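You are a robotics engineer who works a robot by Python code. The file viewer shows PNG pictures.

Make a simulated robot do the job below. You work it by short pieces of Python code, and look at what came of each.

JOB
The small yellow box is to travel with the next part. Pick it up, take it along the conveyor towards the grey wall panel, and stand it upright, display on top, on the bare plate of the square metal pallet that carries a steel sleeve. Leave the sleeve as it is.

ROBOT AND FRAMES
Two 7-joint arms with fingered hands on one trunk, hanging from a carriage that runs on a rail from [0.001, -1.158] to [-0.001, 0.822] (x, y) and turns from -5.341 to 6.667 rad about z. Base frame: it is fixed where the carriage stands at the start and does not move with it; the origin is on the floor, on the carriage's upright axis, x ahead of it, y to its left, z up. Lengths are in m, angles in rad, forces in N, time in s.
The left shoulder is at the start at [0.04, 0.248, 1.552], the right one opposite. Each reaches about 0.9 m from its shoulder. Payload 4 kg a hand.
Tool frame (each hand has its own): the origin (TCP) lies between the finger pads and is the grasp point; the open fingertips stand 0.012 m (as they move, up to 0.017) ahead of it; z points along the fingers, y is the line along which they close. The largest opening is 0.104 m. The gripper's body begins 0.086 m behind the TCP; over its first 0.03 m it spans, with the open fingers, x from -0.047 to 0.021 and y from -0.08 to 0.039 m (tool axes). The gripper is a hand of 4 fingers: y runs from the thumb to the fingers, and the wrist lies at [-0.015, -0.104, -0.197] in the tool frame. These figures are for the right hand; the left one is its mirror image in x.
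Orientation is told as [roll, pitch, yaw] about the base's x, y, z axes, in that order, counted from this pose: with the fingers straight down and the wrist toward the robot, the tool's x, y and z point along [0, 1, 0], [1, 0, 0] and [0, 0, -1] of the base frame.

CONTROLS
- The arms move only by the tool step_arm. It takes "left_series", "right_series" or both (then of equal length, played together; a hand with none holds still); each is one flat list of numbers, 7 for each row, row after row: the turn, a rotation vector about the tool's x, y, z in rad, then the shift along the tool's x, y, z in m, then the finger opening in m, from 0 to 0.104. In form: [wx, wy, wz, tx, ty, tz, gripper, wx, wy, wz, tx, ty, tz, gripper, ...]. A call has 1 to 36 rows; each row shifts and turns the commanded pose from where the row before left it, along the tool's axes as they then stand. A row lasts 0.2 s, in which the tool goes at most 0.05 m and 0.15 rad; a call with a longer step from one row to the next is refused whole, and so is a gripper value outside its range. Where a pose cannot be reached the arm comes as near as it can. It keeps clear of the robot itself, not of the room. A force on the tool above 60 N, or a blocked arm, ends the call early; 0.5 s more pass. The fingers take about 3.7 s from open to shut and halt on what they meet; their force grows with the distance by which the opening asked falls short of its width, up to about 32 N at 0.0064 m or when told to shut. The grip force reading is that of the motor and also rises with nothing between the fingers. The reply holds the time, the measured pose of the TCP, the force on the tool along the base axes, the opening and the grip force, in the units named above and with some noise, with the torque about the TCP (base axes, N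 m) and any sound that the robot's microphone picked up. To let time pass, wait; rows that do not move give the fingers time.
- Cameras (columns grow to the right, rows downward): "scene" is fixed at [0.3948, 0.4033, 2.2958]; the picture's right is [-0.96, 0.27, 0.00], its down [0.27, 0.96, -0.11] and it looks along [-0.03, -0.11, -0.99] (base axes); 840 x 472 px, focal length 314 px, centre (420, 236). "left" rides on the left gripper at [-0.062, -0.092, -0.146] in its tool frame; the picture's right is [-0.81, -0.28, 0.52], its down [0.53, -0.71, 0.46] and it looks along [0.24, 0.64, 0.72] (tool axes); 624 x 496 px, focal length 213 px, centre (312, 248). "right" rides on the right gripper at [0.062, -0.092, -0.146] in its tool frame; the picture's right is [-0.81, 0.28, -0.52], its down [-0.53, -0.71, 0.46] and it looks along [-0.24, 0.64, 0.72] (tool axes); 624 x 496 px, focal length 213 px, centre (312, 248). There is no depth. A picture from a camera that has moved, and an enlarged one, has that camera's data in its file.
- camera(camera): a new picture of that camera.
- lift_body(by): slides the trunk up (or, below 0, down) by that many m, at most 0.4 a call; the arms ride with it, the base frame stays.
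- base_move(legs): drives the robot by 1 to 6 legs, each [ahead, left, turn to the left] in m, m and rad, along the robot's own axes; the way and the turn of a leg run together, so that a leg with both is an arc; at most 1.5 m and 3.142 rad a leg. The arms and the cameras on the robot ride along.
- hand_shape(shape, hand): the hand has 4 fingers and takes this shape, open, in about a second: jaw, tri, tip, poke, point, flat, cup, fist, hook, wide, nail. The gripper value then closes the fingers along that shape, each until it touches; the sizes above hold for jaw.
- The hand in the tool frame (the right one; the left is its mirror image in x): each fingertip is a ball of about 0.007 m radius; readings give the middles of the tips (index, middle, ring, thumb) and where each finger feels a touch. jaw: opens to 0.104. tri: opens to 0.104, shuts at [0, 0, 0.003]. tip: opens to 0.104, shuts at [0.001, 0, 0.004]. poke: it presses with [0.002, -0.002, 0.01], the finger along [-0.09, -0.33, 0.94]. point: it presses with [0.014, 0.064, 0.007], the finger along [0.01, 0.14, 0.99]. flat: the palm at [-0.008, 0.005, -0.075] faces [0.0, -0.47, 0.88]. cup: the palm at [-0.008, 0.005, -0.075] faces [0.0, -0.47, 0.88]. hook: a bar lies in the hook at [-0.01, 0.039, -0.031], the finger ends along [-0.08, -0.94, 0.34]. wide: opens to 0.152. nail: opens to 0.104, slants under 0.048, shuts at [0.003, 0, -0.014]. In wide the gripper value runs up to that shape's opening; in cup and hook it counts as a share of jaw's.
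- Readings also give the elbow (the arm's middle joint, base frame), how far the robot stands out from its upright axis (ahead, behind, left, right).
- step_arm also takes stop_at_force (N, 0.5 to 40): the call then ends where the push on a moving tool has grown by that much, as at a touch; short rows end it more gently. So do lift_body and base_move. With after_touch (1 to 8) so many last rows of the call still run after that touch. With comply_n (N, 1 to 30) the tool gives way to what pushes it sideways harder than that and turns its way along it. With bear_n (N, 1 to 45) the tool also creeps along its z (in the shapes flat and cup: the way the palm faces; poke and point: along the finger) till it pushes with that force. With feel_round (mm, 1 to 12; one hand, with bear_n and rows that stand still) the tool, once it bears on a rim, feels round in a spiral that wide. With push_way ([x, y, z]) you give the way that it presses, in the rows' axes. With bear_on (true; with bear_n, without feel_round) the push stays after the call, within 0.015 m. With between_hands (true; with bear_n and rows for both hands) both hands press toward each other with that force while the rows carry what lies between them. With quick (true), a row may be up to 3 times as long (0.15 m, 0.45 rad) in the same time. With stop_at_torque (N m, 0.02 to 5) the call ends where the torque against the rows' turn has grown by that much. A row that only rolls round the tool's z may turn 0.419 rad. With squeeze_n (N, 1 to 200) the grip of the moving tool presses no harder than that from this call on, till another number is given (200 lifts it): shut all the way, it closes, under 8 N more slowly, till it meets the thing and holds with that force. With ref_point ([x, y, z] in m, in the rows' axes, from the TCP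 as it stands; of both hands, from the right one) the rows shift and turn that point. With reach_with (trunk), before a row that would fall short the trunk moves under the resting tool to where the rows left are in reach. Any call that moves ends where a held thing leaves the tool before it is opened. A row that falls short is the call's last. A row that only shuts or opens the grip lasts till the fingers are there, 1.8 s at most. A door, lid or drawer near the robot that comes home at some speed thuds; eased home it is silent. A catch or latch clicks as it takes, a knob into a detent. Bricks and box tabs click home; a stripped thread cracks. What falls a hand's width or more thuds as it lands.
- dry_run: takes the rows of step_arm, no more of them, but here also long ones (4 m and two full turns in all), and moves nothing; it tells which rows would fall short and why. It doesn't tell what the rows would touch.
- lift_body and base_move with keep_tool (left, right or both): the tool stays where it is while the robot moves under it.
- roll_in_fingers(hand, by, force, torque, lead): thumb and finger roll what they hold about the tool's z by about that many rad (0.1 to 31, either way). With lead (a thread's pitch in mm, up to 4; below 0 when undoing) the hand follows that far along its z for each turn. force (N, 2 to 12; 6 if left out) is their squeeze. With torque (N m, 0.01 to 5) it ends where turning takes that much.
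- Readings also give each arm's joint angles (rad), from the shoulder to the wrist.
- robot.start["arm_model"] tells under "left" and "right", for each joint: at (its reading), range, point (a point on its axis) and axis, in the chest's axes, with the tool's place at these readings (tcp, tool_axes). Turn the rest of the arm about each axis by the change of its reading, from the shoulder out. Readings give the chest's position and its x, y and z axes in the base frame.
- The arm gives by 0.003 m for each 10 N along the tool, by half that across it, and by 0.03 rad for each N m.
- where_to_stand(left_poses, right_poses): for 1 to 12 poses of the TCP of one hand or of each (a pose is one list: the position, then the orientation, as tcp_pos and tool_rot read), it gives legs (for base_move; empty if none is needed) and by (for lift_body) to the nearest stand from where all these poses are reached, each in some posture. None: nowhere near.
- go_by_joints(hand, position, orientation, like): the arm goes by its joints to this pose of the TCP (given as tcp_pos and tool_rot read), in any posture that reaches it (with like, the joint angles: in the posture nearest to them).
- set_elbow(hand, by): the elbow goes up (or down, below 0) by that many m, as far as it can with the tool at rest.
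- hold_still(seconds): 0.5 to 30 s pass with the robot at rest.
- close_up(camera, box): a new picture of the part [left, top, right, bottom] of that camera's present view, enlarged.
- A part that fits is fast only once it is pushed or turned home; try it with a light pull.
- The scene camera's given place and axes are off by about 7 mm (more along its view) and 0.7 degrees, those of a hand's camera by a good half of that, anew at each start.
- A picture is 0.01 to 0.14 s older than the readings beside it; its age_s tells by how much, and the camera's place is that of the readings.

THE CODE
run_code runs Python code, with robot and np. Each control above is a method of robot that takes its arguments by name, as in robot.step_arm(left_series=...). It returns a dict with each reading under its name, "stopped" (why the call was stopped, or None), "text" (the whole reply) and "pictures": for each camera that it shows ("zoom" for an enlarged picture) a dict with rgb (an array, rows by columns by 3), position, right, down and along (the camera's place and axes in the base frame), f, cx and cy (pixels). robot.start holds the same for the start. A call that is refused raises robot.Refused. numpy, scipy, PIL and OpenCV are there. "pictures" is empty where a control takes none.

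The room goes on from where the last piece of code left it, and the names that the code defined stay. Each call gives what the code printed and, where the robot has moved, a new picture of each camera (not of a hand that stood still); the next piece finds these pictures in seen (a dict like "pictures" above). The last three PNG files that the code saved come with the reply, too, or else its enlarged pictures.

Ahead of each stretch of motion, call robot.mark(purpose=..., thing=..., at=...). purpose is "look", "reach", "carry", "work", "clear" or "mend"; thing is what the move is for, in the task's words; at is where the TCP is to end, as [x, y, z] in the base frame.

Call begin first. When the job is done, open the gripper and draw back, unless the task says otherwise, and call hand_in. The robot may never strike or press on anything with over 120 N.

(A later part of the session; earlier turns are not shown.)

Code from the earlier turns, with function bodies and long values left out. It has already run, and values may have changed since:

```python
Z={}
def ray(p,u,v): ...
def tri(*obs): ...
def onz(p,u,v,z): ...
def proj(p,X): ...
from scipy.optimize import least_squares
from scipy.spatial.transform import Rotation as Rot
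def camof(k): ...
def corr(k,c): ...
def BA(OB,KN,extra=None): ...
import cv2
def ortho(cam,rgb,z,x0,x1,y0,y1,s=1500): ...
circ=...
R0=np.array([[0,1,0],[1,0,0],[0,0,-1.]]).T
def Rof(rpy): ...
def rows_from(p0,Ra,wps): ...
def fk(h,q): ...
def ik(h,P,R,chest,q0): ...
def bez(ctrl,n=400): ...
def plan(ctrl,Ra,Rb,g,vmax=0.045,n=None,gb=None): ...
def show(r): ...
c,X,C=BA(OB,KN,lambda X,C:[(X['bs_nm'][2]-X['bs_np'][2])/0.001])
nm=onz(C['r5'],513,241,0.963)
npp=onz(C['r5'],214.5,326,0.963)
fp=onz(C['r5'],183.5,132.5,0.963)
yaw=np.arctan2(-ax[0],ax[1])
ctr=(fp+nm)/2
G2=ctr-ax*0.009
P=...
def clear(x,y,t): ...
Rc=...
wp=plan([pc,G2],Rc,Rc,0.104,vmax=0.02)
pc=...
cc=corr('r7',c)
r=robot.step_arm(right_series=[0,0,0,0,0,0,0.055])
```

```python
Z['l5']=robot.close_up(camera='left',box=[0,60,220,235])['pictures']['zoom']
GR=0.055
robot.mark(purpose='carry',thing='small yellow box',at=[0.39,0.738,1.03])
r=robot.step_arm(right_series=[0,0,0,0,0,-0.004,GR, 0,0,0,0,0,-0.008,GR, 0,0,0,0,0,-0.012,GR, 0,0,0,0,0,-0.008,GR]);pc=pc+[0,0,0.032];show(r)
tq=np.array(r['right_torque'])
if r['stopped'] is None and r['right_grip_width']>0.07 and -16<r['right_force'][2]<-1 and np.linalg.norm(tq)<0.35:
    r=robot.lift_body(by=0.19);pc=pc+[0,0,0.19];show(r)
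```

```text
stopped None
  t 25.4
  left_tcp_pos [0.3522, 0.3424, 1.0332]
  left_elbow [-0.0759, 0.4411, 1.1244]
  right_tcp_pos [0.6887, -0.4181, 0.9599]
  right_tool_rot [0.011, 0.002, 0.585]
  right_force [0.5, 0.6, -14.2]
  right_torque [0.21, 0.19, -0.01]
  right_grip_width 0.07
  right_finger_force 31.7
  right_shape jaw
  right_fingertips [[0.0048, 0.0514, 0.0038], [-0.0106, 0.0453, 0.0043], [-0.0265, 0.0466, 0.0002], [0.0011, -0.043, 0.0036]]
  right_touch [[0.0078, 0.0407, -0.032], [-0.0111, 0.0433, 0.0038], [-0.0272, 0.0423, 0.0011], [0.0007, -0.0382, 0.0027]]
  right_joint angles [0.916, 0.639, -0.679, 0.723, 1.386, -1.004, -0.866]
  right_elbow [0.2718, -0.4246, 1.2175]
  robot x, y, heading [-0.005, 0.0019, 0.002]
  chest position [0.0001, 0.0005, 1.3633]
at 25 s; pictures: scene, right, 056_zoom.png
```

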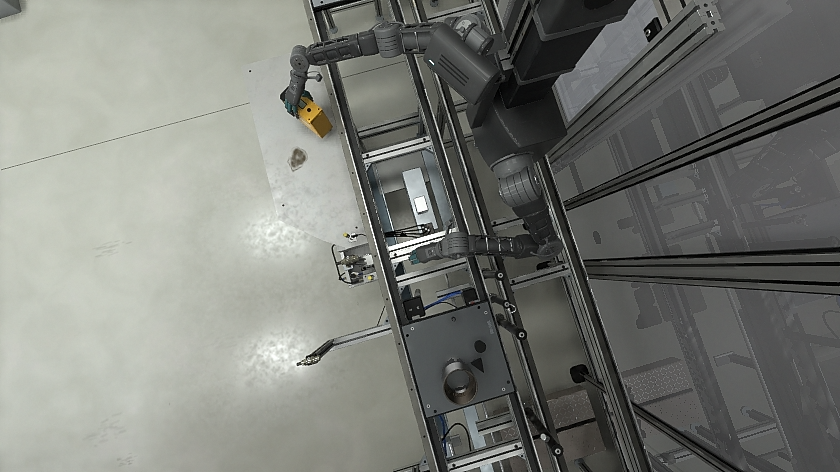

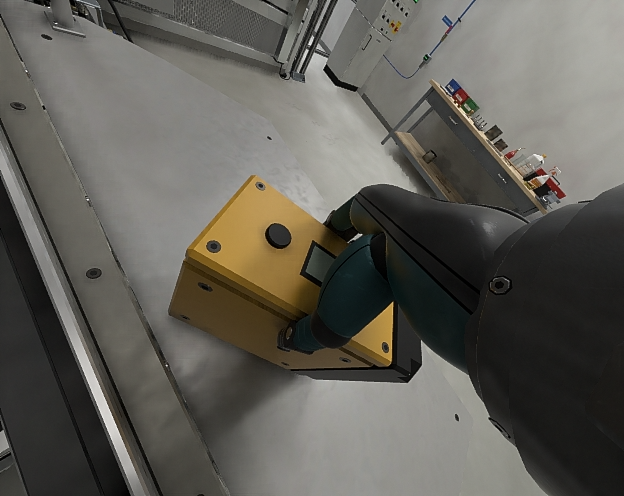

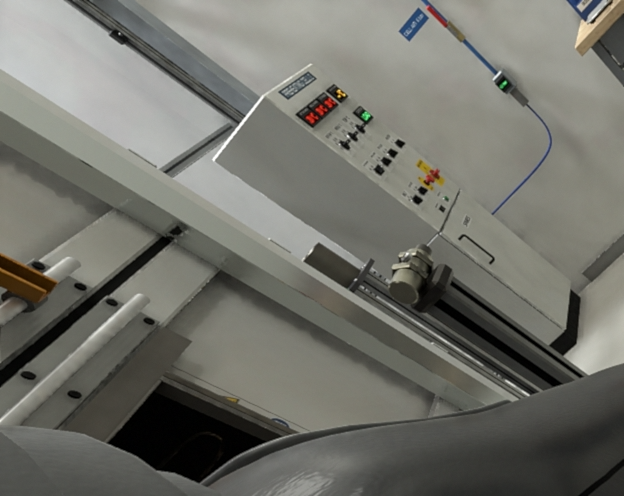

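```python
Z['r8']=robot.close_up(camera='right',box=[150,160,450,400])['pictures']['zoom']
C={k:corr(k,c) for k in Z}
Rb=Rot.from_euler('z',yaw).as_matrix();ob=ctr.copy()
def onplane(p,u,v,n,x0):
    o,d=ray(p,u,v);return o+d*((x0-o)@n)/(d@n)
M={}
for n,uv in dict(fp=(343,111),np=(266,209.5),nm=(561,374)).items(): M[n]=Rb.T@(onz(C['r7'],*uv,0.963)-ob)
for n,uv in dict(t1=(256,278),t2=(493.5,397.5),b1=(231,333),bc=(205,329)).items(): M[n]=Rb.T@(onplane(C['r7'],*uv,Rb[:,0],ob-Rb[:,0]*0.0395)-ob)
for n in M: print(n,M[n].round(4),proj(C['r8'],ob+Rb@M[n]+[0,0,0.032]).round(0))
print('orange tip',tri((C['l3'],146,380),(C['l5'],55,281)),'rod',tri((C['l3'],200,387),(C['l5'],142,299)),'beam',tri((C['l3'],217,329),(C['l5'],177,231)))
print(robot.dry_run(right_series=[0,0,0,0,0,0,GR])['text'])
```

```text
fp [0.0292 0.0664 0.    ] [221.  65.]
np [-0.0306  0.0666  0.    ] [124. 190.]
nm [-0.031  -0.0675  0.    ] [492. 392.]
t1 [-0.0395  0.0589 -0.0363] [113. 273.]
t2 [-0.0395 -0.0634 -0.0378] [409. 420.]
b1 [-0.0395  0.0585 -0.1428] [ 84. 339.]
bc [-0.0395  0.074  -0.163 ] [ 52. 334.]
orange tip (array([1.9268, 1.7088, 1.3947]), [0.0008, 0.0008]) rod (array([2.0998, 1.7861, 1.3005]), [0.0003, 0.0003]) beam (array([2.4801, 1.8295, 1.3538]), [0.0001, 0.0001])
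every row is in reach
right fingertips at the last pose, as now bent (base frame): [[0.727, -0.384, 0.956], [0.731, -0.402, 0.956], [0.741, -0.415, 0.96], [0.651, -0.441, 0.957]]
at 25 s; pictures: scene, 059_zoom.png
```

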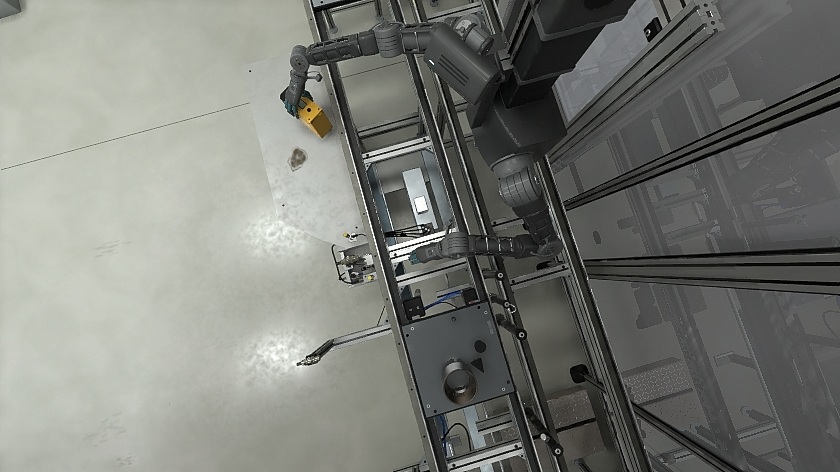

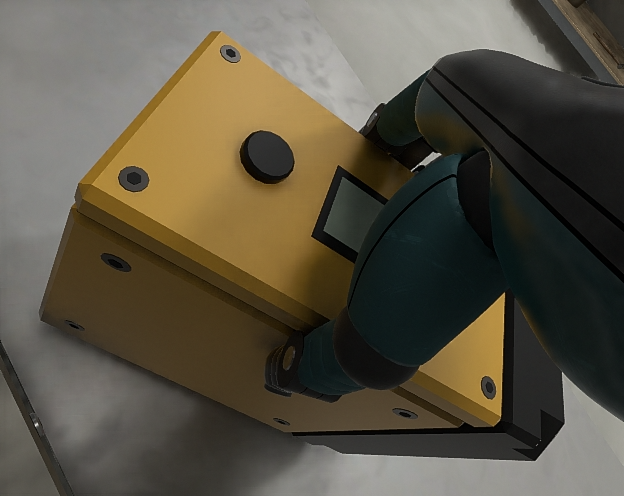

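```python
def pnp(key,uvs,o0,yaw0):
    cam=corr(key,c);Ry=Rot.from_euler('z',yaw0).as_matrix()
    def f(x):
        R=Ry@Rot.from_rotvec(x[3:]).as_matrix()
        return np.concatenate([proj(cam,x[:3]+R@M[n])-uv for n,uv in uvs.items()])
    s=least_squares(f,np.r_[o0,0,0,0]);R=Ry@Rot.from_rotvec(s.x[3:]).as_matrix()
    print('o',s.x[:3].round(4),'rot(box axes)',s.x[3:].round(4),'res',np.abs(s.fun).max().round(2))
    print('bottom',[(s.x[:3]+R@[u,v,-0.16]).round(4).tolist() for u in(-0.039,0.039) for v in(0.077,-0.115)])
    return s.x[:3],R
uv8=dict(fp=(230.5,53),np=(133.5,178),nm=(488,387),t1=(116,262),t2=(405,413),b1=(74,325),bc=(40,319))
o8,R8=pnp('r8',uv8,ob+[0,0,0.03],yaw)
Rt=Rof(r['right_tool_rot']);print('box in tool',(Rt.T@(o8-r['right_tcp_pos'])).round(4),'tcp in box',(R8.T@(np.array(r['right_tcp_pos'])-o8)).round(4),(Rb.T@(np.array([0.6869,-0.4175,0.9271])-ob)).round(4))
```

```text
o [ 0.6848 -0.4098  0.9968] rot(box axes) [ 0.0579 -0.0071  0.0042] res 0.94
bottom [[0.6052, -0.3596, 0.8412], [0.7126, -0.5184, 0.8301], [0.6698, -0.316, 0.8418], [0.7772, -0.4748, 0.8307]]
box in tool [ 0.0095  0.0013 -0.0368] tcp in box [-0.0017 -0.0112 -0.0363] [-0.0006 -0.0083 -0.0359]
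at 25 s; pictures: none, as the robot has not moved
```

```python
r=robot.hold_still(seconds=1.5);show(r)
Z['r9']=robot.close_up(camera='right',box=[150,160,450,400])['pictures']['zoom']
def track(k0,k1,uvs):
    g0=cv2.cvtColor(np.ascontiguousarray(Z[k0]['rgb']),cv2.COLOR_RGB2GRAY);g1=cv2.cvtColor(np.ascontiguousarray(Z[k1]['rgb']),cv2.COLOR_RGB2GRAY);out={}
    for n,(u,v) in uvs.items():
        if n=='bc': continue
        h=18 if n in('np','t1') else 13;ui,vi=int(round(u)),int(round(v));S=22
        T=g0[vi-h:vi+h+1,ui-h:ui+h+1];W=g1[vi-h-S:vi+h+S+1,ui-h-S:ui+h+S+1]
        m=cv2.matchTemplate(W,T,cv2.TM_CCOEFF_NORMED);_,q,_,l=cv2.minMaxLoc(m);out[n]=(u+l[0]-S,v+l[1]-S);print(n,l[0]-S,l[1]-S,round(q,2),end='; ')
    print();return out
uv9=track('r8','r9',uv8);o9,R9=pnp('r9',uv9,o8,yaw)
```

```text
stopped None
  t 26.9
  left_tcp_pos [0.352, 0.3425, 1.033]
  left_elbow [-0.0766, 0.4347, 1.1241]
  right_tcp_pos [0.6883, -0.4174, 0.9598]
  right_tool_rot [-0.001, 0.001, 0.587]
  right_force [-0.2, 0.0, -14.4]
  right_mean force [0.24, -0.09, -14.62]
  right_torque [0.2, 0.16, -0.02]
  right_grip_width 0.0701
  right_finger_force 31.8
  right_shape jaw
  right_fingertips [[0.0067, 0.0534, 0.0042], [-0.0106, 0.0459, 0.004], [-0.0265, 0.0466, 0.0002], [0.0011, -0.043, 0.0036]]
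  right_touch [[0.0078, 0.0407, -0.0319], [-0.0097, 0.0415, 0.0045], [-0.0271, 0.0422, 0.0], [0.0016, -0.0373, 0.0028]]
  right_joint angles [0.908, 0.646, -0.679, 0.74, 1.382, -0.993, -0.86]
  right_elbow [0.266, -0.4279, 1.2135]
  robot x, y, heading [-0.005, 0.0019, 0.002]
  chest position [0.0, 0.0005, 1.3633]
fp -2 0 0.93; np 0 2 0.98; nm 1 -2 0.95; t1 0 2 0.97; t2 2 -1 0.93; b1 1 2 0.92; 
o [ 0.6841 -0.4096  0.9958] rot(box axes) [ 0.0438 -0.0102  0.0131] res 1.21
bottom [[0.6057, -0.3616, 0.839], [0.7146, -0.5196, 0.8306], [0.67, -0.3174, 0.8398], [0.7788, -0.4753, 0.8314]]
at 27 s; pictures: scene, 063_zoom.png
```

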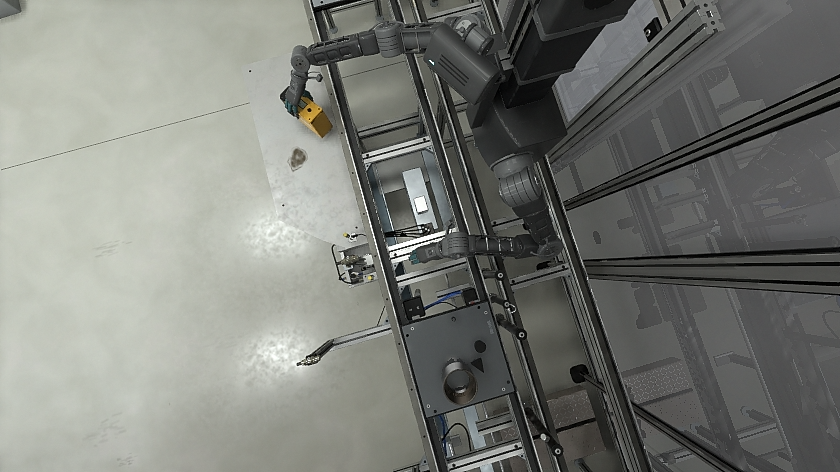

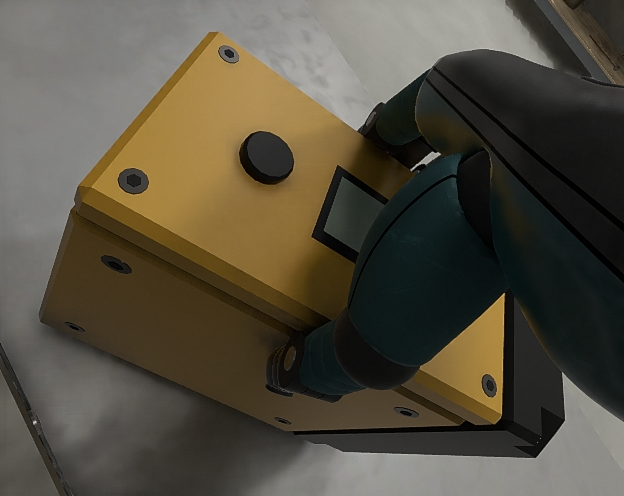

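```python
r=robot.lift_body(by=0.2);pc=pc+[0,0,0.2];show(r)
if r['stopped'] is None and r['right_force'][2]<-11:
    YW=1.45;Rp=Rof([0,0,YW]);T=np.array([0.385,0.037,1.15])
    wp=plan([pc,[0.46,-0.3,1.16],T],Rc,Rp,GR,vmax=0.036)
    d=robot.dry_run(right_series=rows_from(pc,Rc,wp+[(T-[0,0,0.13],Rp,GR)]));print(len(wp),d['text'])
    if d['text'].startswith('every'):
        r=robot.step_arm(right_series=rows_from(pc,Rc,wp));pc=T.copy();Rc=Rp.copy();show(r)
        Z['r10']=robot.close_up(camera='right',box=[150,160,450,400])['pictures']['zoom']
        uv10=track('r8','r10',uv8);o10,R10=pnp('r10',uv10,pc+[0,0,0.036],YW)
```

```text
stopped None
  t 29.7
  left_tcp_pos [0.353, 0.3434, 1.2304]
  left_elbow [-0.0782, 0.4377, 1.3211]
  right_tcp_pos [0.6889, -0.4174, 1.1599]
  right_tool_rot [-0.001, 0.001, 0.587]
  right_force [0.1, -0.4, -14.1]
  right_torque [0.22, 0.2, 0.01]
  right_grip_width 0.0689
  right_finger_force 32.1
  right_shape jaw
  right_fingertips [[0.0061, 0.0551, 0.004], [-0.0112, 0.0464, 0.0042], [-0.0263, 0.0475, 0.0003], [0.0011, -0.043, 0.0036]]
  right_touch [[0.0082, 0.0414, -0.0301], [-0.011, 0.0425, 0.0034], [-0.0278, 0.0425, 0.0014], [0.0009, -0.0389, 0.0031]]
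  right_joint angles [0.908, 0.644, -0.682, 0.737, 1.384, -0.991, -0.862]
  right_elbow [0.2662, -0.4285, 1.4172]
  robot x, y, heading [-0.005, 0.0019, 0.002]
  chest position [-0.0007, 0.0001, 1.5638]
19 every row is in reach
right fingertips at the last pose, as now bent (base frame): [[0.386, 0.092, 1.017], [0.401, 0.081, 1.017], [0.417, 0.08, 1.02], [0.378, -0.006, 1.018]]
stopped None
  t 34.9
  left_tcp_pos [0.3544, 0.342, 1.232]
  left_elbow [-0.078, 0.4316, 1.3213]
  right_tcp_pos [0.3851, 0.0363, 1.1509]
  right_tool_rot [0.006, 0.001, 1.448]
  right_force [0.4, -0.7, -15.4]
  right_torque [-0.05, 0.25, 0.0]
  right_grip_width 0.0688
  right_finger_force 32.0
  right_shape jaw
  right_fingertips [[0.0061, 0.0551, 0.004], [-0.01, 0.0457, 0.0042], [-0.0286, 0.0466, 0.0005], [0.0001, -0.0431, 0.0037]]
  right_touch [[0.0081, 0.0414, -0.0309], [-0.0108, 0.042, 0.0043], [-0.0278, 0.0431, 0.0007], [0.0006, -0.0382, 0.0032]]
  right_joint angles [0.581, 0.483, -1.087, 1.888, 0.962, -1.108, -0.365]
  right_elbow [0.2164, -0.3735, 1.3208]
  robot x, y, heading [-0.005, 0.0019, 0.002]
  chest position [-0.0001, 0.0007, 1.5617]
fp 0 0 0.85; np 2 1 0.97; nm 0 -2 0.91; t1 1 1 0.97; t2 0 -2 0.82; b1 -1 1 0.63; 
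o [0.3768 0.0393 1.1853] rot(box axes) [ 0.0591 -0.0066  0.0115] res 0.73
bottom [[0.2869, 0.0111, 1.0299], [0.4774, -0.0098, 1.0185], [0.2954, 0.0886, 1.0304], [0.4859, 0.0678, 1.0191]]
at 35 s; pictures: scene, right, left, 068_zoom.png
```

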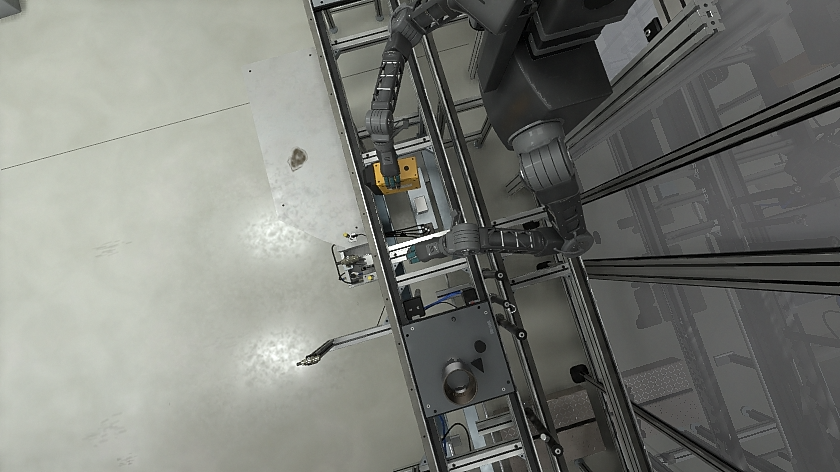

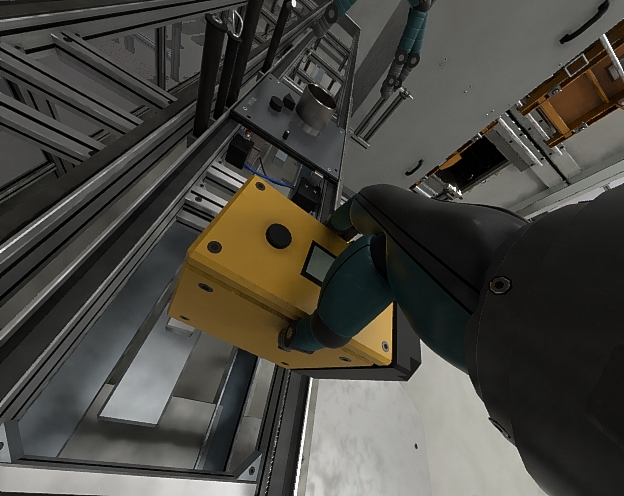

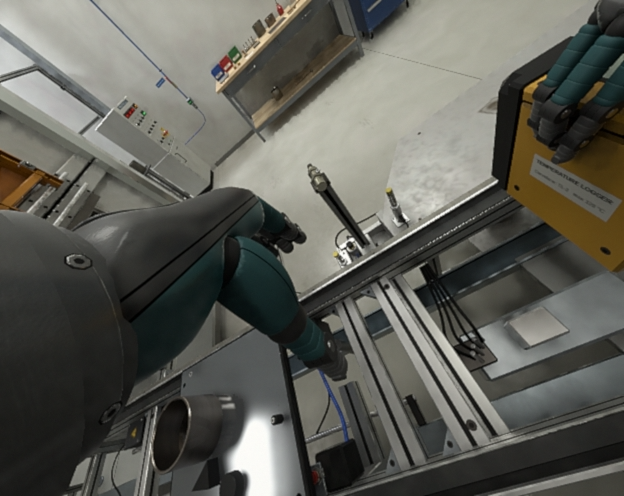

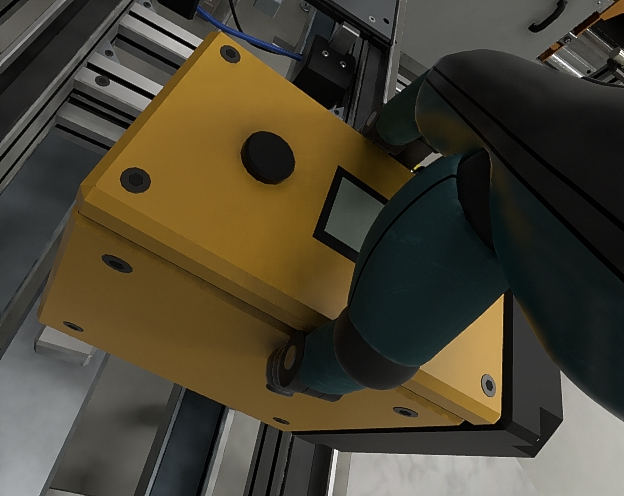

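```python
Z['r11']=robot.close_up(camera='right',box=[190,0,440,200])['pictures']['zoom']
Z['l6']=robot.close_up(camera='left',box=[480,90,624,280])['pictures']['zoom']
Z['s12']=robot.close_up(camera='scene',box=[390,285,540,435])['pictures']['zoom']
cc=corr('r11',c)
for n in ('a','b','c','d','s1','pin'): print(n,proj(cc,P[n]).round(0))
for p in ([0.354,1.05,1.22],[0.25,1.06,1.43],[-0.077,1.14,1.32]): print(p,proj(cc,p).round(0))
```

```text
a [368. 443.]
b [109. 269.]
c [201. 178.]
d [387. 321.]
s1 [347. 418.]
pin [235. 340.]
[0.354, 1.05, 1.22] [428.  33.]
[0.25, 1.06, 1.43] [ 490. -301.]
[-0.077, 1.14, 1.32] [ 187. -407.]
at 35 s; pictures: 070_zoom.png, 071_zoom.png, 072_zoom.png
```

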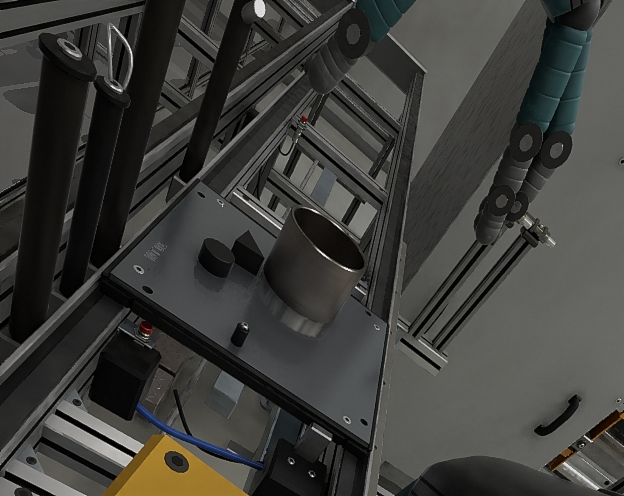

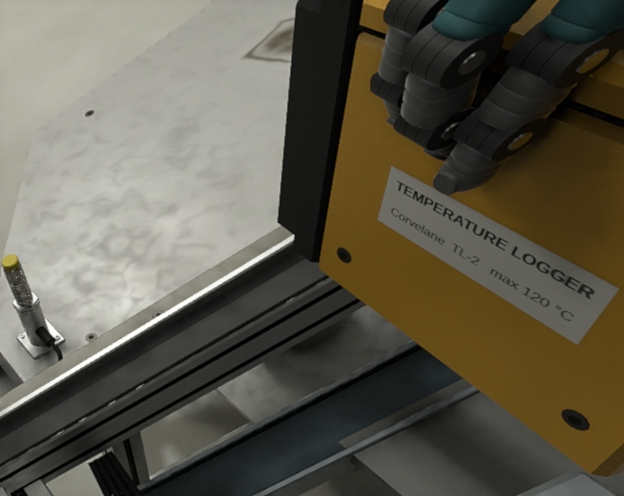

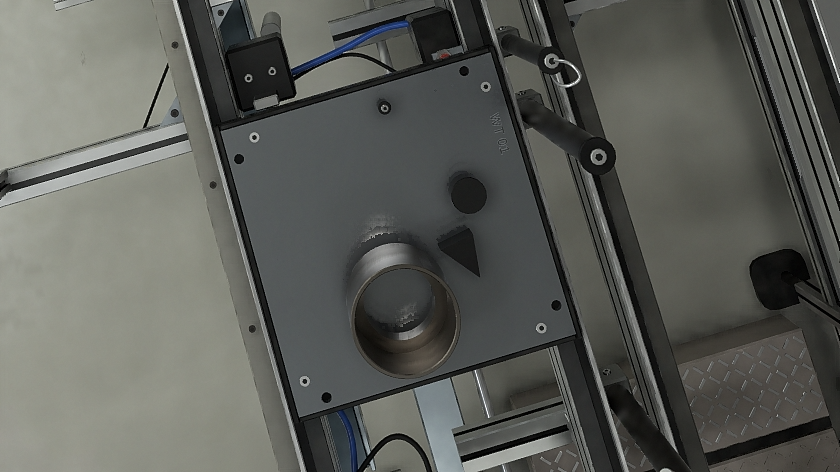

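```python
o,d1=ray(cc,160,10);o2,d2=ray(corr('sp',c),598,157)
t=np.linalg.solve(np.c_[d1[:2],-d2[:2]],(o2-o)[:2]);top=o2+t[1]*d2;print('rod top',top)
if top[2]<1.27:
    r=robot.base_move(legs=[[0,0.70,0]]);print(r['text'])
    Z['r12']=robot.close_up(camera='right',box=[150,160,450,400])['pictures']['zoom']
    Z['r13']=robot.close_up(camera='right',box=[60,110,460,450])['pictures']['zoom']
    Z['s13']=robot.close_up(camera='scene',box=[390,285,540,435])['pictures']['zoom']
    uv12=track('r10','r12',uv10);o12,R12=pnp('r12',uv12,np.array(r['right_tcp_pos'])+[0,0,0.036],YW)
```

```text
rod top [0.10488208 0.73050586 1.12594799]
t: 38.9
left_tcp_pos: [0.3534, 1.0477, 1.231]
left_tool_rot: [-0.001, 0.0, 0.001]
left_force: [0.6, 0.3, -0.2]
left_torque: [0.0, 0.01, -0.01]
left_grip_width: 0.104
left_finger_force: 0.0
left_shape: jaw
left_fingertips: [[-0.0062, 0.0578, 0.0031], [0.0109, 0.0594, 0.0042], [0.0277, 0.0594, 0.0004], [0.0002, -0.0587, 0.0022]]
left_joint angles: [-0.564, 0.581, 0.349, 2.505, 0.546, -1.323, 0.284]
left_elbow: [-0.0815, 1.1408, 1.3212]
right_tcp_pos: [0.3863, 0.7426, 1.1509]
right_tool_rot: [0.006, 0.002, 1.448]
right_force: [-0.2, -0.4, -15.4]
right_torque: [-0.02, 0.31, -0.01]
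right_grip_width: 0.0691
right_finger_force: 31.5
right_shape: jaw
right_fingertips: [[0.0061, 0.0551, 0.004], [-0.0102, 0.0456, 0.0056], [-0.0286, 0.0466, 0.0005], [0.0006, -0.0431, 0.0029]]
right_touch: [[0.0076, 0.0422, -0.0312], [-0.0109, 0.0423, 0.0053], [-0.0277, 0.0413, 0.001], [0.001, -0.038, 0.003]]
right_joint angles: [0.583, 0.483, -1.087, 1.887, 0.963, -1.11, -0.365]
right_elbow: [0.218, 0.3302, 1.32]
trunk travel left (down, up): [-0.684, 0.079]
robot x, y, heading: [0.0001, 0.7065, 0.001]
stands out: [0.444, 0.145, 0.512, 0.449]
chest position: [-0.0015, 0.7068, 1.5621]
chest axes: [[1.0, 0.0, -0.0007], [0.0, 1.0, -0.0003], [0.0007, 0.0003, 1.0]]
fp 0 0 0.96; np 0 -1 0.99; nm 0 1 0.9; t1 0 -1 0.98; t2 -1 0 0.95; b1 20 -16 0.49; 
o [0.3773 0.7455 1.1863] rot(box axes) [ 0.0258 -0.0674 -0.0075] res 4.15
bottom [[0.2932, 0.7279, 1.0261], [0.4836, 0.7035, 1.0211], [0.3032, 0.805, 1.0313], [0.4936, 0.7806, 1.0263]]
at 39 s; pictures: scene, right, left, 074_zoom.png, 075_zoom.png, 076_zoom.png
```

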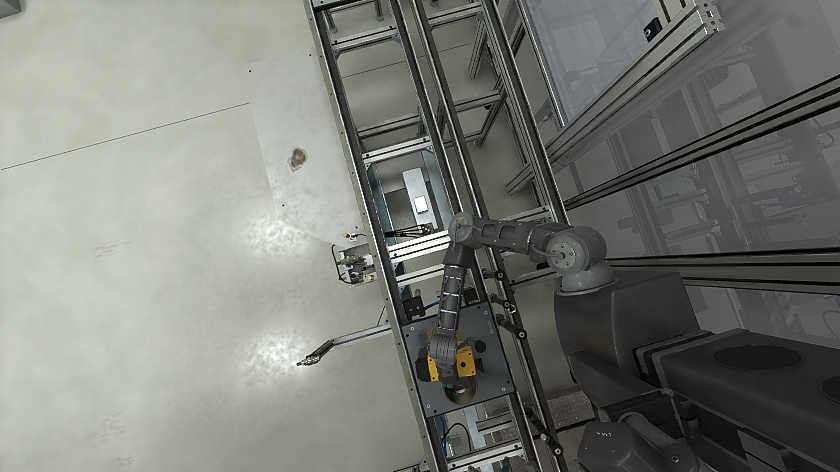

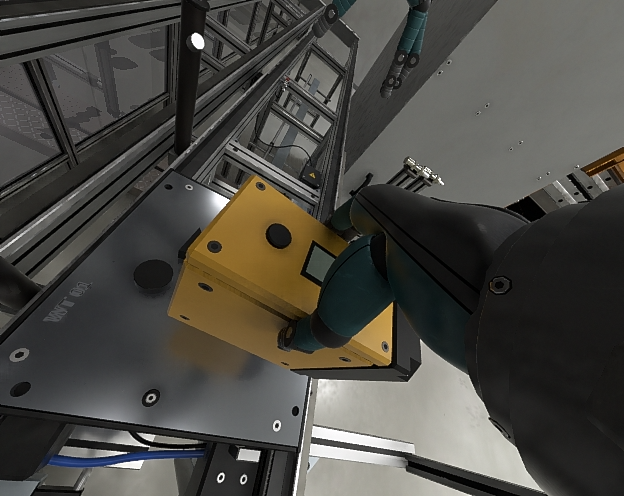

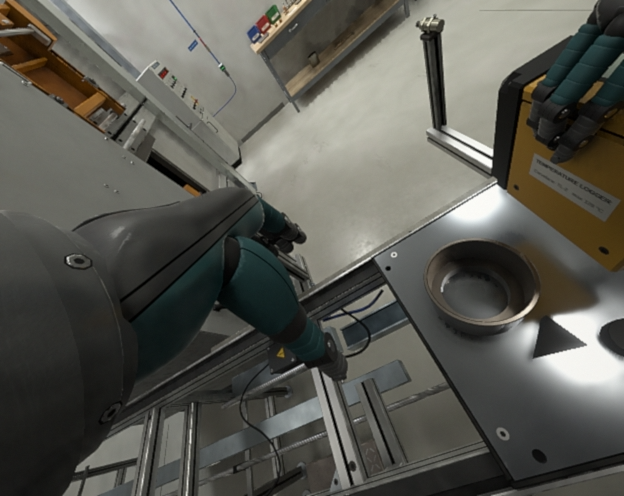

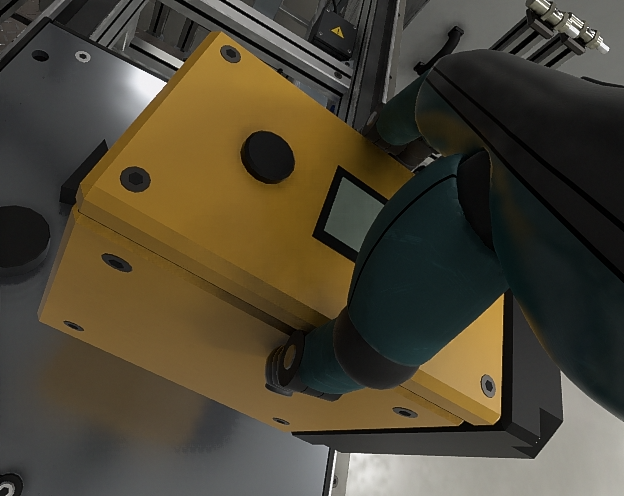

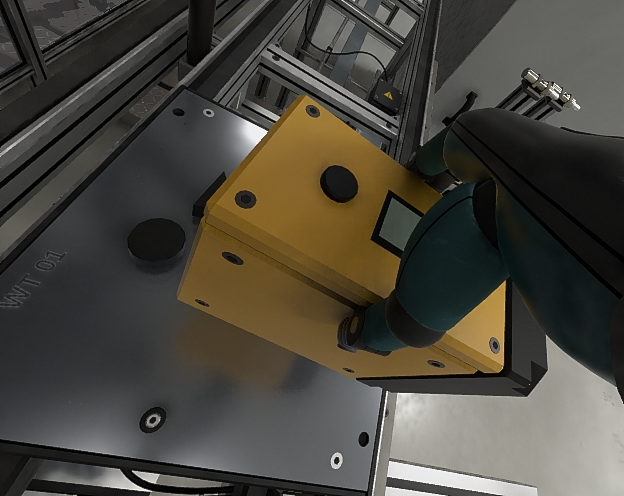

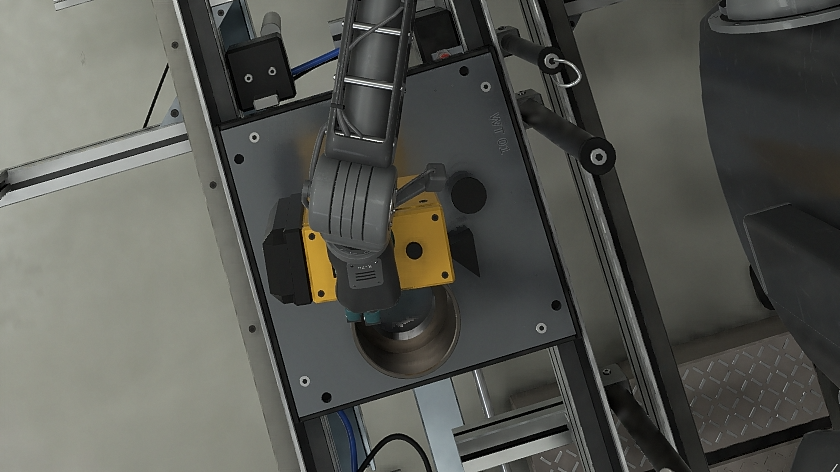

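```python
uv12['b1']=(73,326);uv12['bc']=(39,319)
o12,R12=pnp('r12',uv12,np.array(r['right_tcp_pos'])+[0,0,0.036],YW)
Z['l7']=seen['left']
C={k:corr(k,c) for k in Z}
print('s1',tri((C['s13'],254,137),(C['r13'],336.5,461),(C['r11'],347,419)))
print('h1',tri((C['s13'],239,159),(C['r13'],364,439)))
print('pin',tri((C['s13'],384,108),(C['r13'],152,421),(C['r11'],244,326)))
print('s3',tri((C['s13'],541,328),(C['r13'],209,113),(C['l7'],503,434)))
print('s4',tri((C['s13'],305,381),(C['l7'],394,254),(C['r11'],377,327)))
print('cyl',tri((C['s13'],468,195),(C['r13'],157,240)))
print('sleeve',circ(np.array([onz(C['l7'],u,v,0.997) for u,v in [(423,277),(470,238),(540,287),(492,326),(440,308),(515,251)]])))
Rt=Rof(r['right_tool_rot']);pt=np.array(r['right_tcp_pos'])
Rrel=R12.T@Rt;prel=R12.T@(pt-o12)
yb=1.46;Rbt=Rot.from_euler('z',yb).as_matrix()
best=max((min(clear(x,y,yb)),x,y) for x in np.arange(0.3,0.5,0.002) for y in np.arange(0.7,0.78,0.002));print(best,np.round(clear(best[1],best[2],yb),3))
ot=np.array([best[1],best[2],0.9076+0.16])+Rbt@[0,0.019,0]
Rpl=Rbt@Rrel;Ppl=ot+Rbt@prel;print(Ppl,Rot.from_matrix(Rpl@R0.T).as_euler('xyz'))
```

```text
o [0.3775 0.7456 1.1862] rot(box axes) [ 0.057  -0.0074  0.0093] res 0.83
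bottom [[0.2879, 0.7176, 1.0305], [0.4784, 0.6963, 1.0196], [0.2966, 0.7951, 1.0311], [0.4871, 0.7738, 1.0202]]
s1 (array([0.4928, 0.6375, 0.9088]), [0.0017, 0.0017, 0.0009])
h1 (array([0.5188, 0.6597, 0.9154]), [0.0008, 0.0008])
pin (array([0.3126, 0.6443, 0.9324]), [0.002, 0.0017, 0.0007])
s3 (array([0.1921, 0.983 , 0.9069]), [0.001, 0.0005, 0.0007])
s4 (array([0.5152, 0.9612, 0.9075]), [0.0024, 0.0026, 0.0015])
cyl (array([0.2363, 0.7866, 0.9233]), [0.0013, 0.0013])
sleeve (array([0.3668, 0.8923]), np.float64(0.0681))
(np.float64(0.03725667716534891), np.float64(0.3940000000000001), np.float64(0.742)) [0.045 0.038 0.054 0.037 0.037 0.038 0.075]
[0.38582308 0.74066119 1.03292204] [-0.05107857  0.00900955  1.44840713]
at 39 s; pictures: none, as the robot has not moved
```

```python
robot.mark(purpose='carry',thing='small yellow box',at=[float(v) for v in Ppl])
pc=pt.copy();Rc=Rof([0.001,0.0,1.449])
A=Ppl+[0,-0.002,0.017]
wp=plan([pc,A],Rc,Rpl,GR,vmax=0.02)
r=robot.step_arm(right_series=rows_from(pc,Rc,wp));pc=A.copy();Rc=Rpl.copy();show(r)
if r['stopped'] is None and r['right_force'][2]<-11:
    dz=Rc.T@np.array([0,0,-1.])
    ser=[]
    for s in [0.004,0.004,0.003]+[0.002]*10: ser+=[0,0,0]+[float(v) for v in dz*s]+[GR]
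    r=robot.step_arm(right_series=ser,stop_at_force=10);show(r)
Z['r14']=robot.close_up(camera='right',box=[150,160,450,400])['pictures']['zoom']
Z['l8']=robot.close_up(camera='left',box=[400,100,624,350])['pictures']['zoom']
uv14=track('r12','r14',uv12);o14,R14=pnp('r14',uv14,np.array(r['right_tcp_pos'])+[0,0,0.036],YW)
```

```text
stopped None
  t 41.0
  left_tcp_pos [0.3525, 1.0491, 1.2313]
  left_elbow [-0.0791, 1.1436, 1.3228]
  right_tcp_pos [0.3848, 0.7394, 1.0512]
  right_tool_rot [-0.049, 0.007, 1.448]
  right_force [-0.6, -0.2, -14.5]
  right_torque [0.01, 0.26, 0.03]
  right_grip_width 0.0692
  right_finger_force 32.1
  right_shape jaw
  right_fingertips [[0.0061, 0.0551, 0.004], [-0.0114, 0.0468, 0.0047], [-0.0267, 0.0471, 0.0015], [0.0006, -0.0431, 0.0029]]
  right_touch [[0.0078, 0.0422, -0.0307], [-0.0115, 0.0414, 0.0041], [-0.027, 0.0422, 0.001], [0.001, -0.0384, 0.0027]]
  right_joint angles [0.483, 0.457, -1.159, 1.696, 0.866, -0.897, -0.492]
  right_elbow [0.1904, 0.3421, 1.2998]
  robot x, y, heading [0.0001, 0.7069, 0.001]
  chest position [-0.0016, 0.7073, 1.5621]
stopped stopped in row 9 (right hand): the force on the tool changed by as much as was asked; the commanded pose now lies on the row's line, as far along as the tool got
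  t 43.3
  left_tcp_pos [0.3526, 1.0491, 1.2313]
  left_elbow [-0.0775, 1.1425, 1.3224]
  right_tcp_pos [0.3836, 0.7396, 1.0363]
  right_tool_rot [-0.052, 0.007, 1.447]
  right_force [-0.5, 0.0, -12.5]
  right_torque [0.04, 0.23, 0.0]
  right_grip_width 0.0692
  right_finger_force 32.1
  right_shape jaw
  right_fingertips [[0.0061, 0.0551, 0.004], [-0.0105, 0.0457, 0.0049], [-0.0281, 0.0463, 0.001], [-0.0002, -0.043, 0.0023]]
  right_touch [[0.0084, 0.0424, -0.0309], [-0.011, 0.042, 0.0052], [-0.0281, 0.0419, 0.0017], [0.0001, -0.0373, 0.0034]]
  right_joint angles [0.473, 0.447, -1.168, 1.658, 0.862, -0.867, -0.515]
  right_elbow [0.1877, 0.3444, 1.2955]
  robot x, y, heading [0.0001, 0.7069, 0.001]
  chest position [-0.0015, 0.7073, 1.562]
fp 0 1 0.94; np 0 1 1.0; nm 1 0 0.93; t1 0 1 0.98; t2 1 0 0.98; b1 1 1 0.8; 
o [0.3718 0.743  1.0695] rot(box axes) [0.0014 0.0029 0.0099] res 0.75
bottom [[0.2907, 0.7124, 0.9097], [0.4815, 0.6911, 0.9095], [0.2993, 0.7899, 0.9095], [0.4901, 0.7686, 0.9092]]
at 43 s; pictures: scene, right, 080_zoom.png, 081_zoom.png
```

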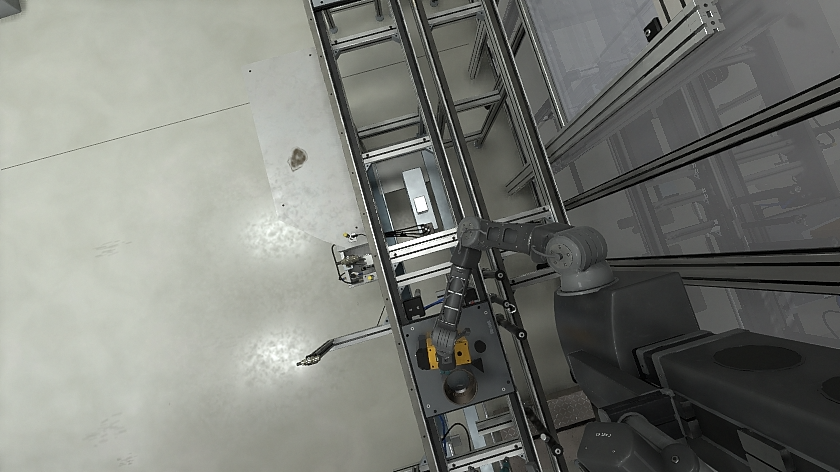

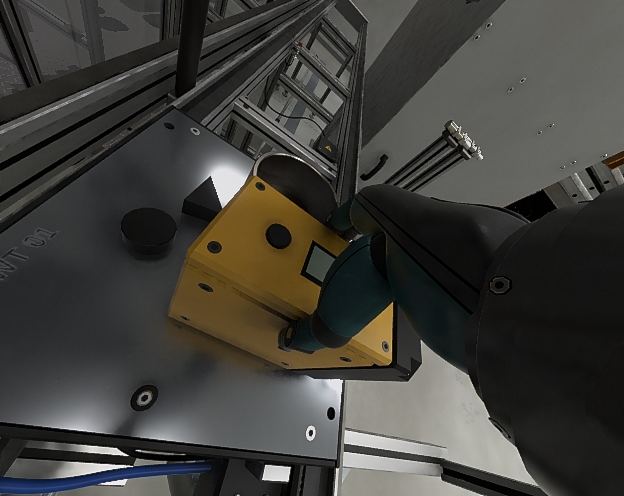

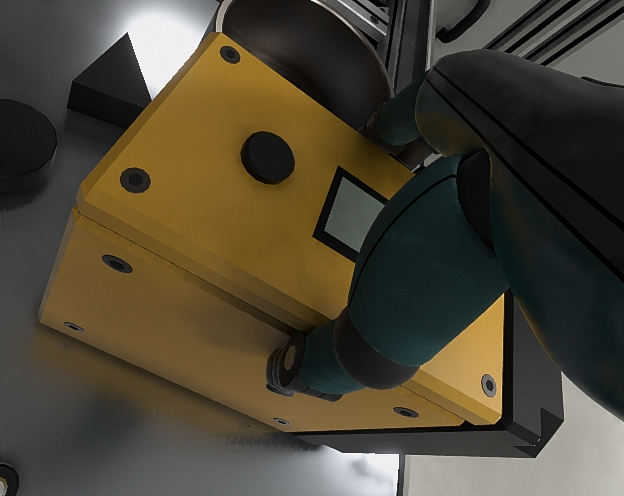

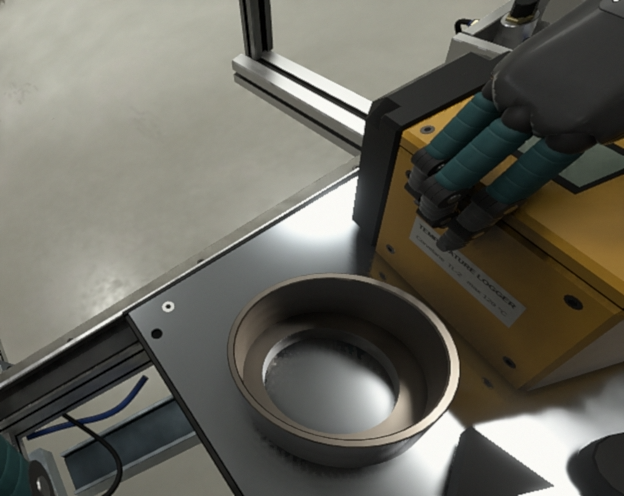

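```python
r=robot.step_arm(right_series=([0,0,0]+[float(v) for v in dz*0.0013]+[GR])*2);show(r)
if r['right_force'][2]>-9:
    robot.mark(purpose='clear',thing='small yellow box',at=[0.38,0.70,1.22])
    r=robot.step_arm(right_series=[0,0,0,0,0,0,0.104]);show(r)
```

```text
stopped None
  t 43.7
  left_tcp_pos [0.3527, 1.0492, 1.2315]
  left_elbow [-0.0818, 1.141, 1.3223]
  right_tcp_pos [0.3844, 0.74, 1.0365]
  right_tool_rot [-0.052, 0.007, 1.447]
  right_force [-1.5, -0.5, -8.0]
  right_torque [0.0, 0.28, -0.01]
  right_grip_width 0.0692
  right_finger_force 31.8
  right_shape jaw
  right_fingertips [[0.0061, 0.0551, 0.004], [-0.0105, 0.0457, 0.0049], [-0.0281, 0.0463, 0.001], [-0.0002, -0.043, 0.0023]]
  right_touch [[0.0075, 0.0418, -0.0304], [-0.0111, 0.0423, 0.0052], [-0.0278, 0.0419, 0.0015], [0.0, -0.0381, 0.0026]]
  right_joint angles [0.473, 0.447, -1.168, 1.655, 0.864, -0.866, -0.518]
  right_elbow [0.1877, 0.3444, 1.2955]
  robot x, y, heading [0.0001, 0.7069, 0.001]
  chest position [-0.0008, 0.7073, 1.5633]
stopped None
  t 47.9
  left_tcp_pos [0.3541, 1.0485, 1.2325]
  left_elbow [-0.0818, 1.141, 1.3223]
  right_tcp_pos [0.3842, 0.7402, 1.0367]
  right_tool_rot [-0.052, 0.007, 1.447]
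  right_force [-0.2, 0.4, 0.0]
  right_mean force [-0.08, 0.36, -0.85]
  right_torque [0.04, 0.01, 0.0]
  right_grip_width 0.0948
  right_finger_force 0.1
  right_shape jaw
  right_fingertips [[0.0062, 0.0578, 0.0014], [-0.0104, 0.0589, 0.0042], [-0.0276, 0.0586, -0.0005], [-0.0002, -0.0598, 0.0016]]
  right_joint angles [0.473, 0.447, -1.168, 1.656, 0.866, -0.867, -0.517]
  right_elbow [0.1877, 0.3444, 1.2955]
  robot x, y, heading [0.0001, 0.7069, 0.001]
  chest position [-0.0005, 0.7073, 1.5632]
at 48 s; pictures: scene, right
```

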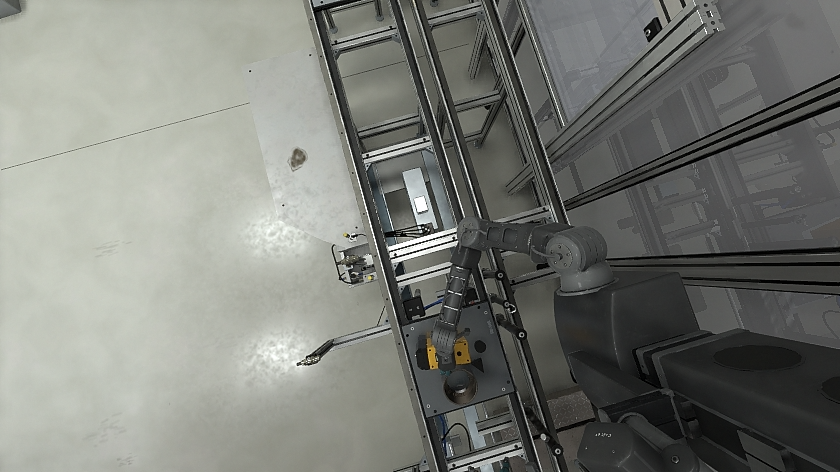

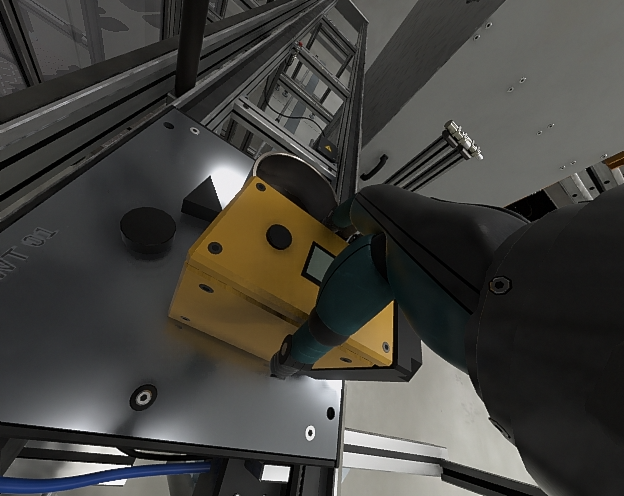

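```python
pc=np.array(r['right_tcp_pos']);E=np.array([0.385,0.62,1.21])
robot.mark(purpose='clear',thing='small yellow box',at=[float(v) for v in E])
wp=[(pc+[0,0,h],Rc,0.104) for h in (0.008,0.028,0.058)]+[(np.array(p),Rc,0.104) for p in ([0.385,0.732,1.132],[0.385,0.708,1.165],[0.385,0.672,1.189],[0.385,0.638,1.204],E)]
ser=rows_from(pc,Rc,wp);d=robot.dry_run(right_series=ser);print(d['text'])
if d['text'].startswith('every'):
    r=robot.step_arm(right_series=ser);show(r)
Z['s14']=robot.close_up(camera='scene',box=[390,285,540,435])['pictures']['zoom']
Z['l9']=robot.close_up(camera='left',box=[400,100,624,350])['pictures']['zoom']
Z['r15']=robot.close_up(camera='right',box=[110,120,420,380])['pictures']['zoom']
```

```text
every row is in reach
right fingertips at the last pose, as now bent (base frame): [[0.386, 0.677, 1.203], [0.404, 0.676, 1.201], [0.42, 0.674, 1.206], [0.378, 0.559, 1.205]]
stopped None
  t 51.6
  left_tcp_pos [0.3541, 1.0487, 1.2325]
  left_elbow [-0.0818, 1.141, 1.3223]
  right_tcp_pos [0.3855, 0.6198, 1.2053]
  right_tool_rot [-0.051, 0.006, 1.446]
  right_force [0.0, 0.1, -0.2]
  right_torque [-0.03, -0.01, 0.01]
  right_grip_width 0.0948
  right_finger_force 0.1
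  right_shape jaw
  right_fingertips [[0.0062, 0.0578, 0.0014], [-0.0104, 0.0589, 0.0042], [-0.0276, 0.0586, -0.0005], [-0.0002, -0.0598, 0.0016]]
  right_joint angles [0.546, 0.859, -0.922, 2.147, 1.182, -1.105, -0.476]
  right_elbow [0.1773, 0.23, 1.3782]
  robot x, y, heading [0.0001, 0.7069, 0.001]
  chest position [-0.0005, 0.7074, 1.5632]
at 54 s; pictures: scene, right, 088_zoom.png, 089_zoom.png, 090_zoom.png
```

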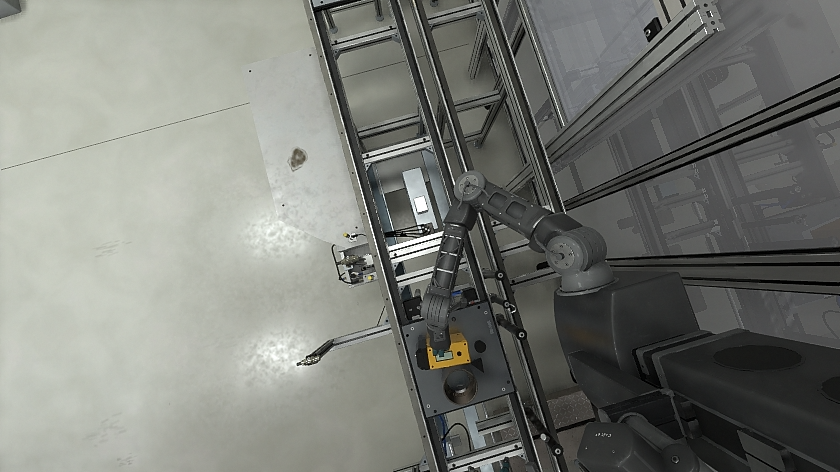

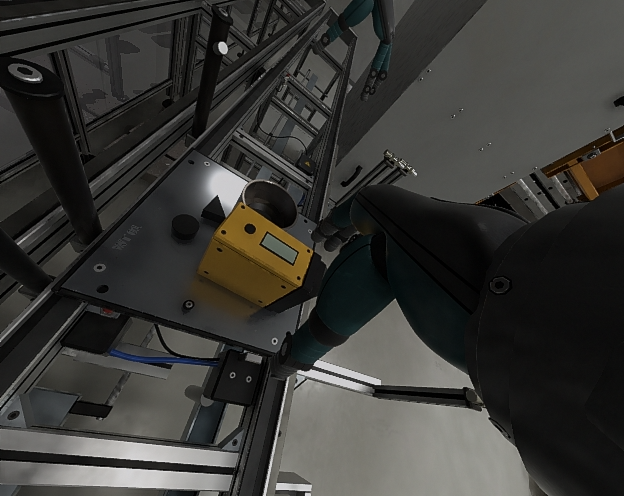

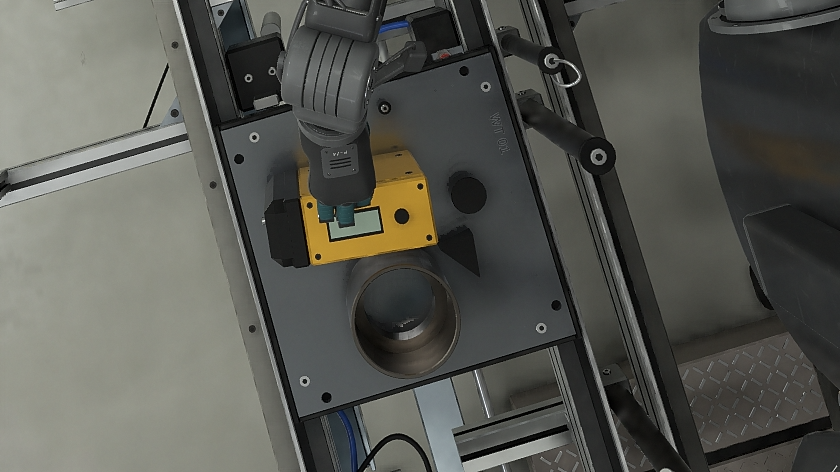

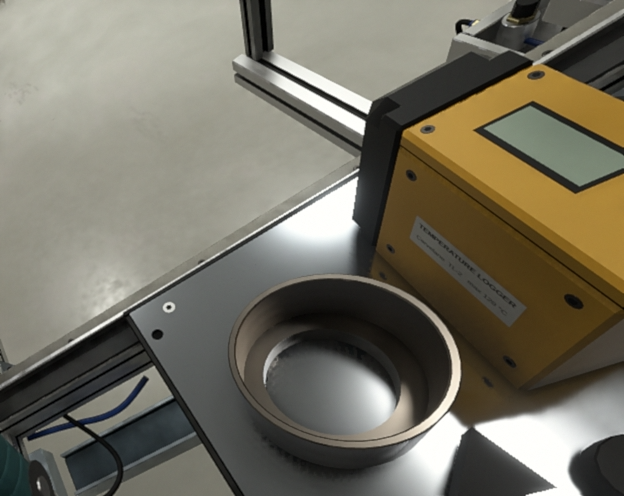

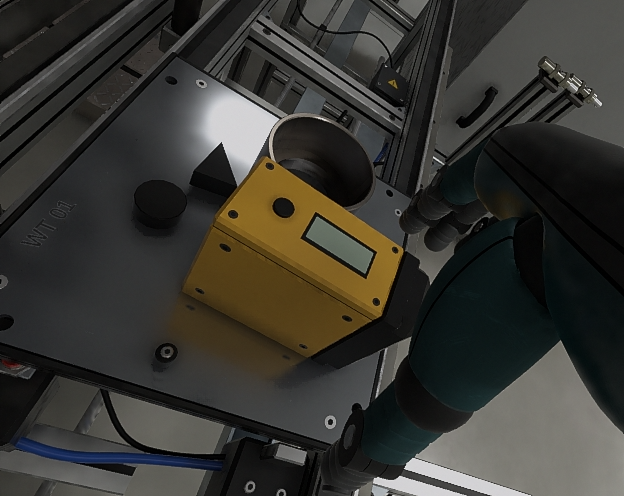

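Request:
hand_in()

```text
Handed in.
```

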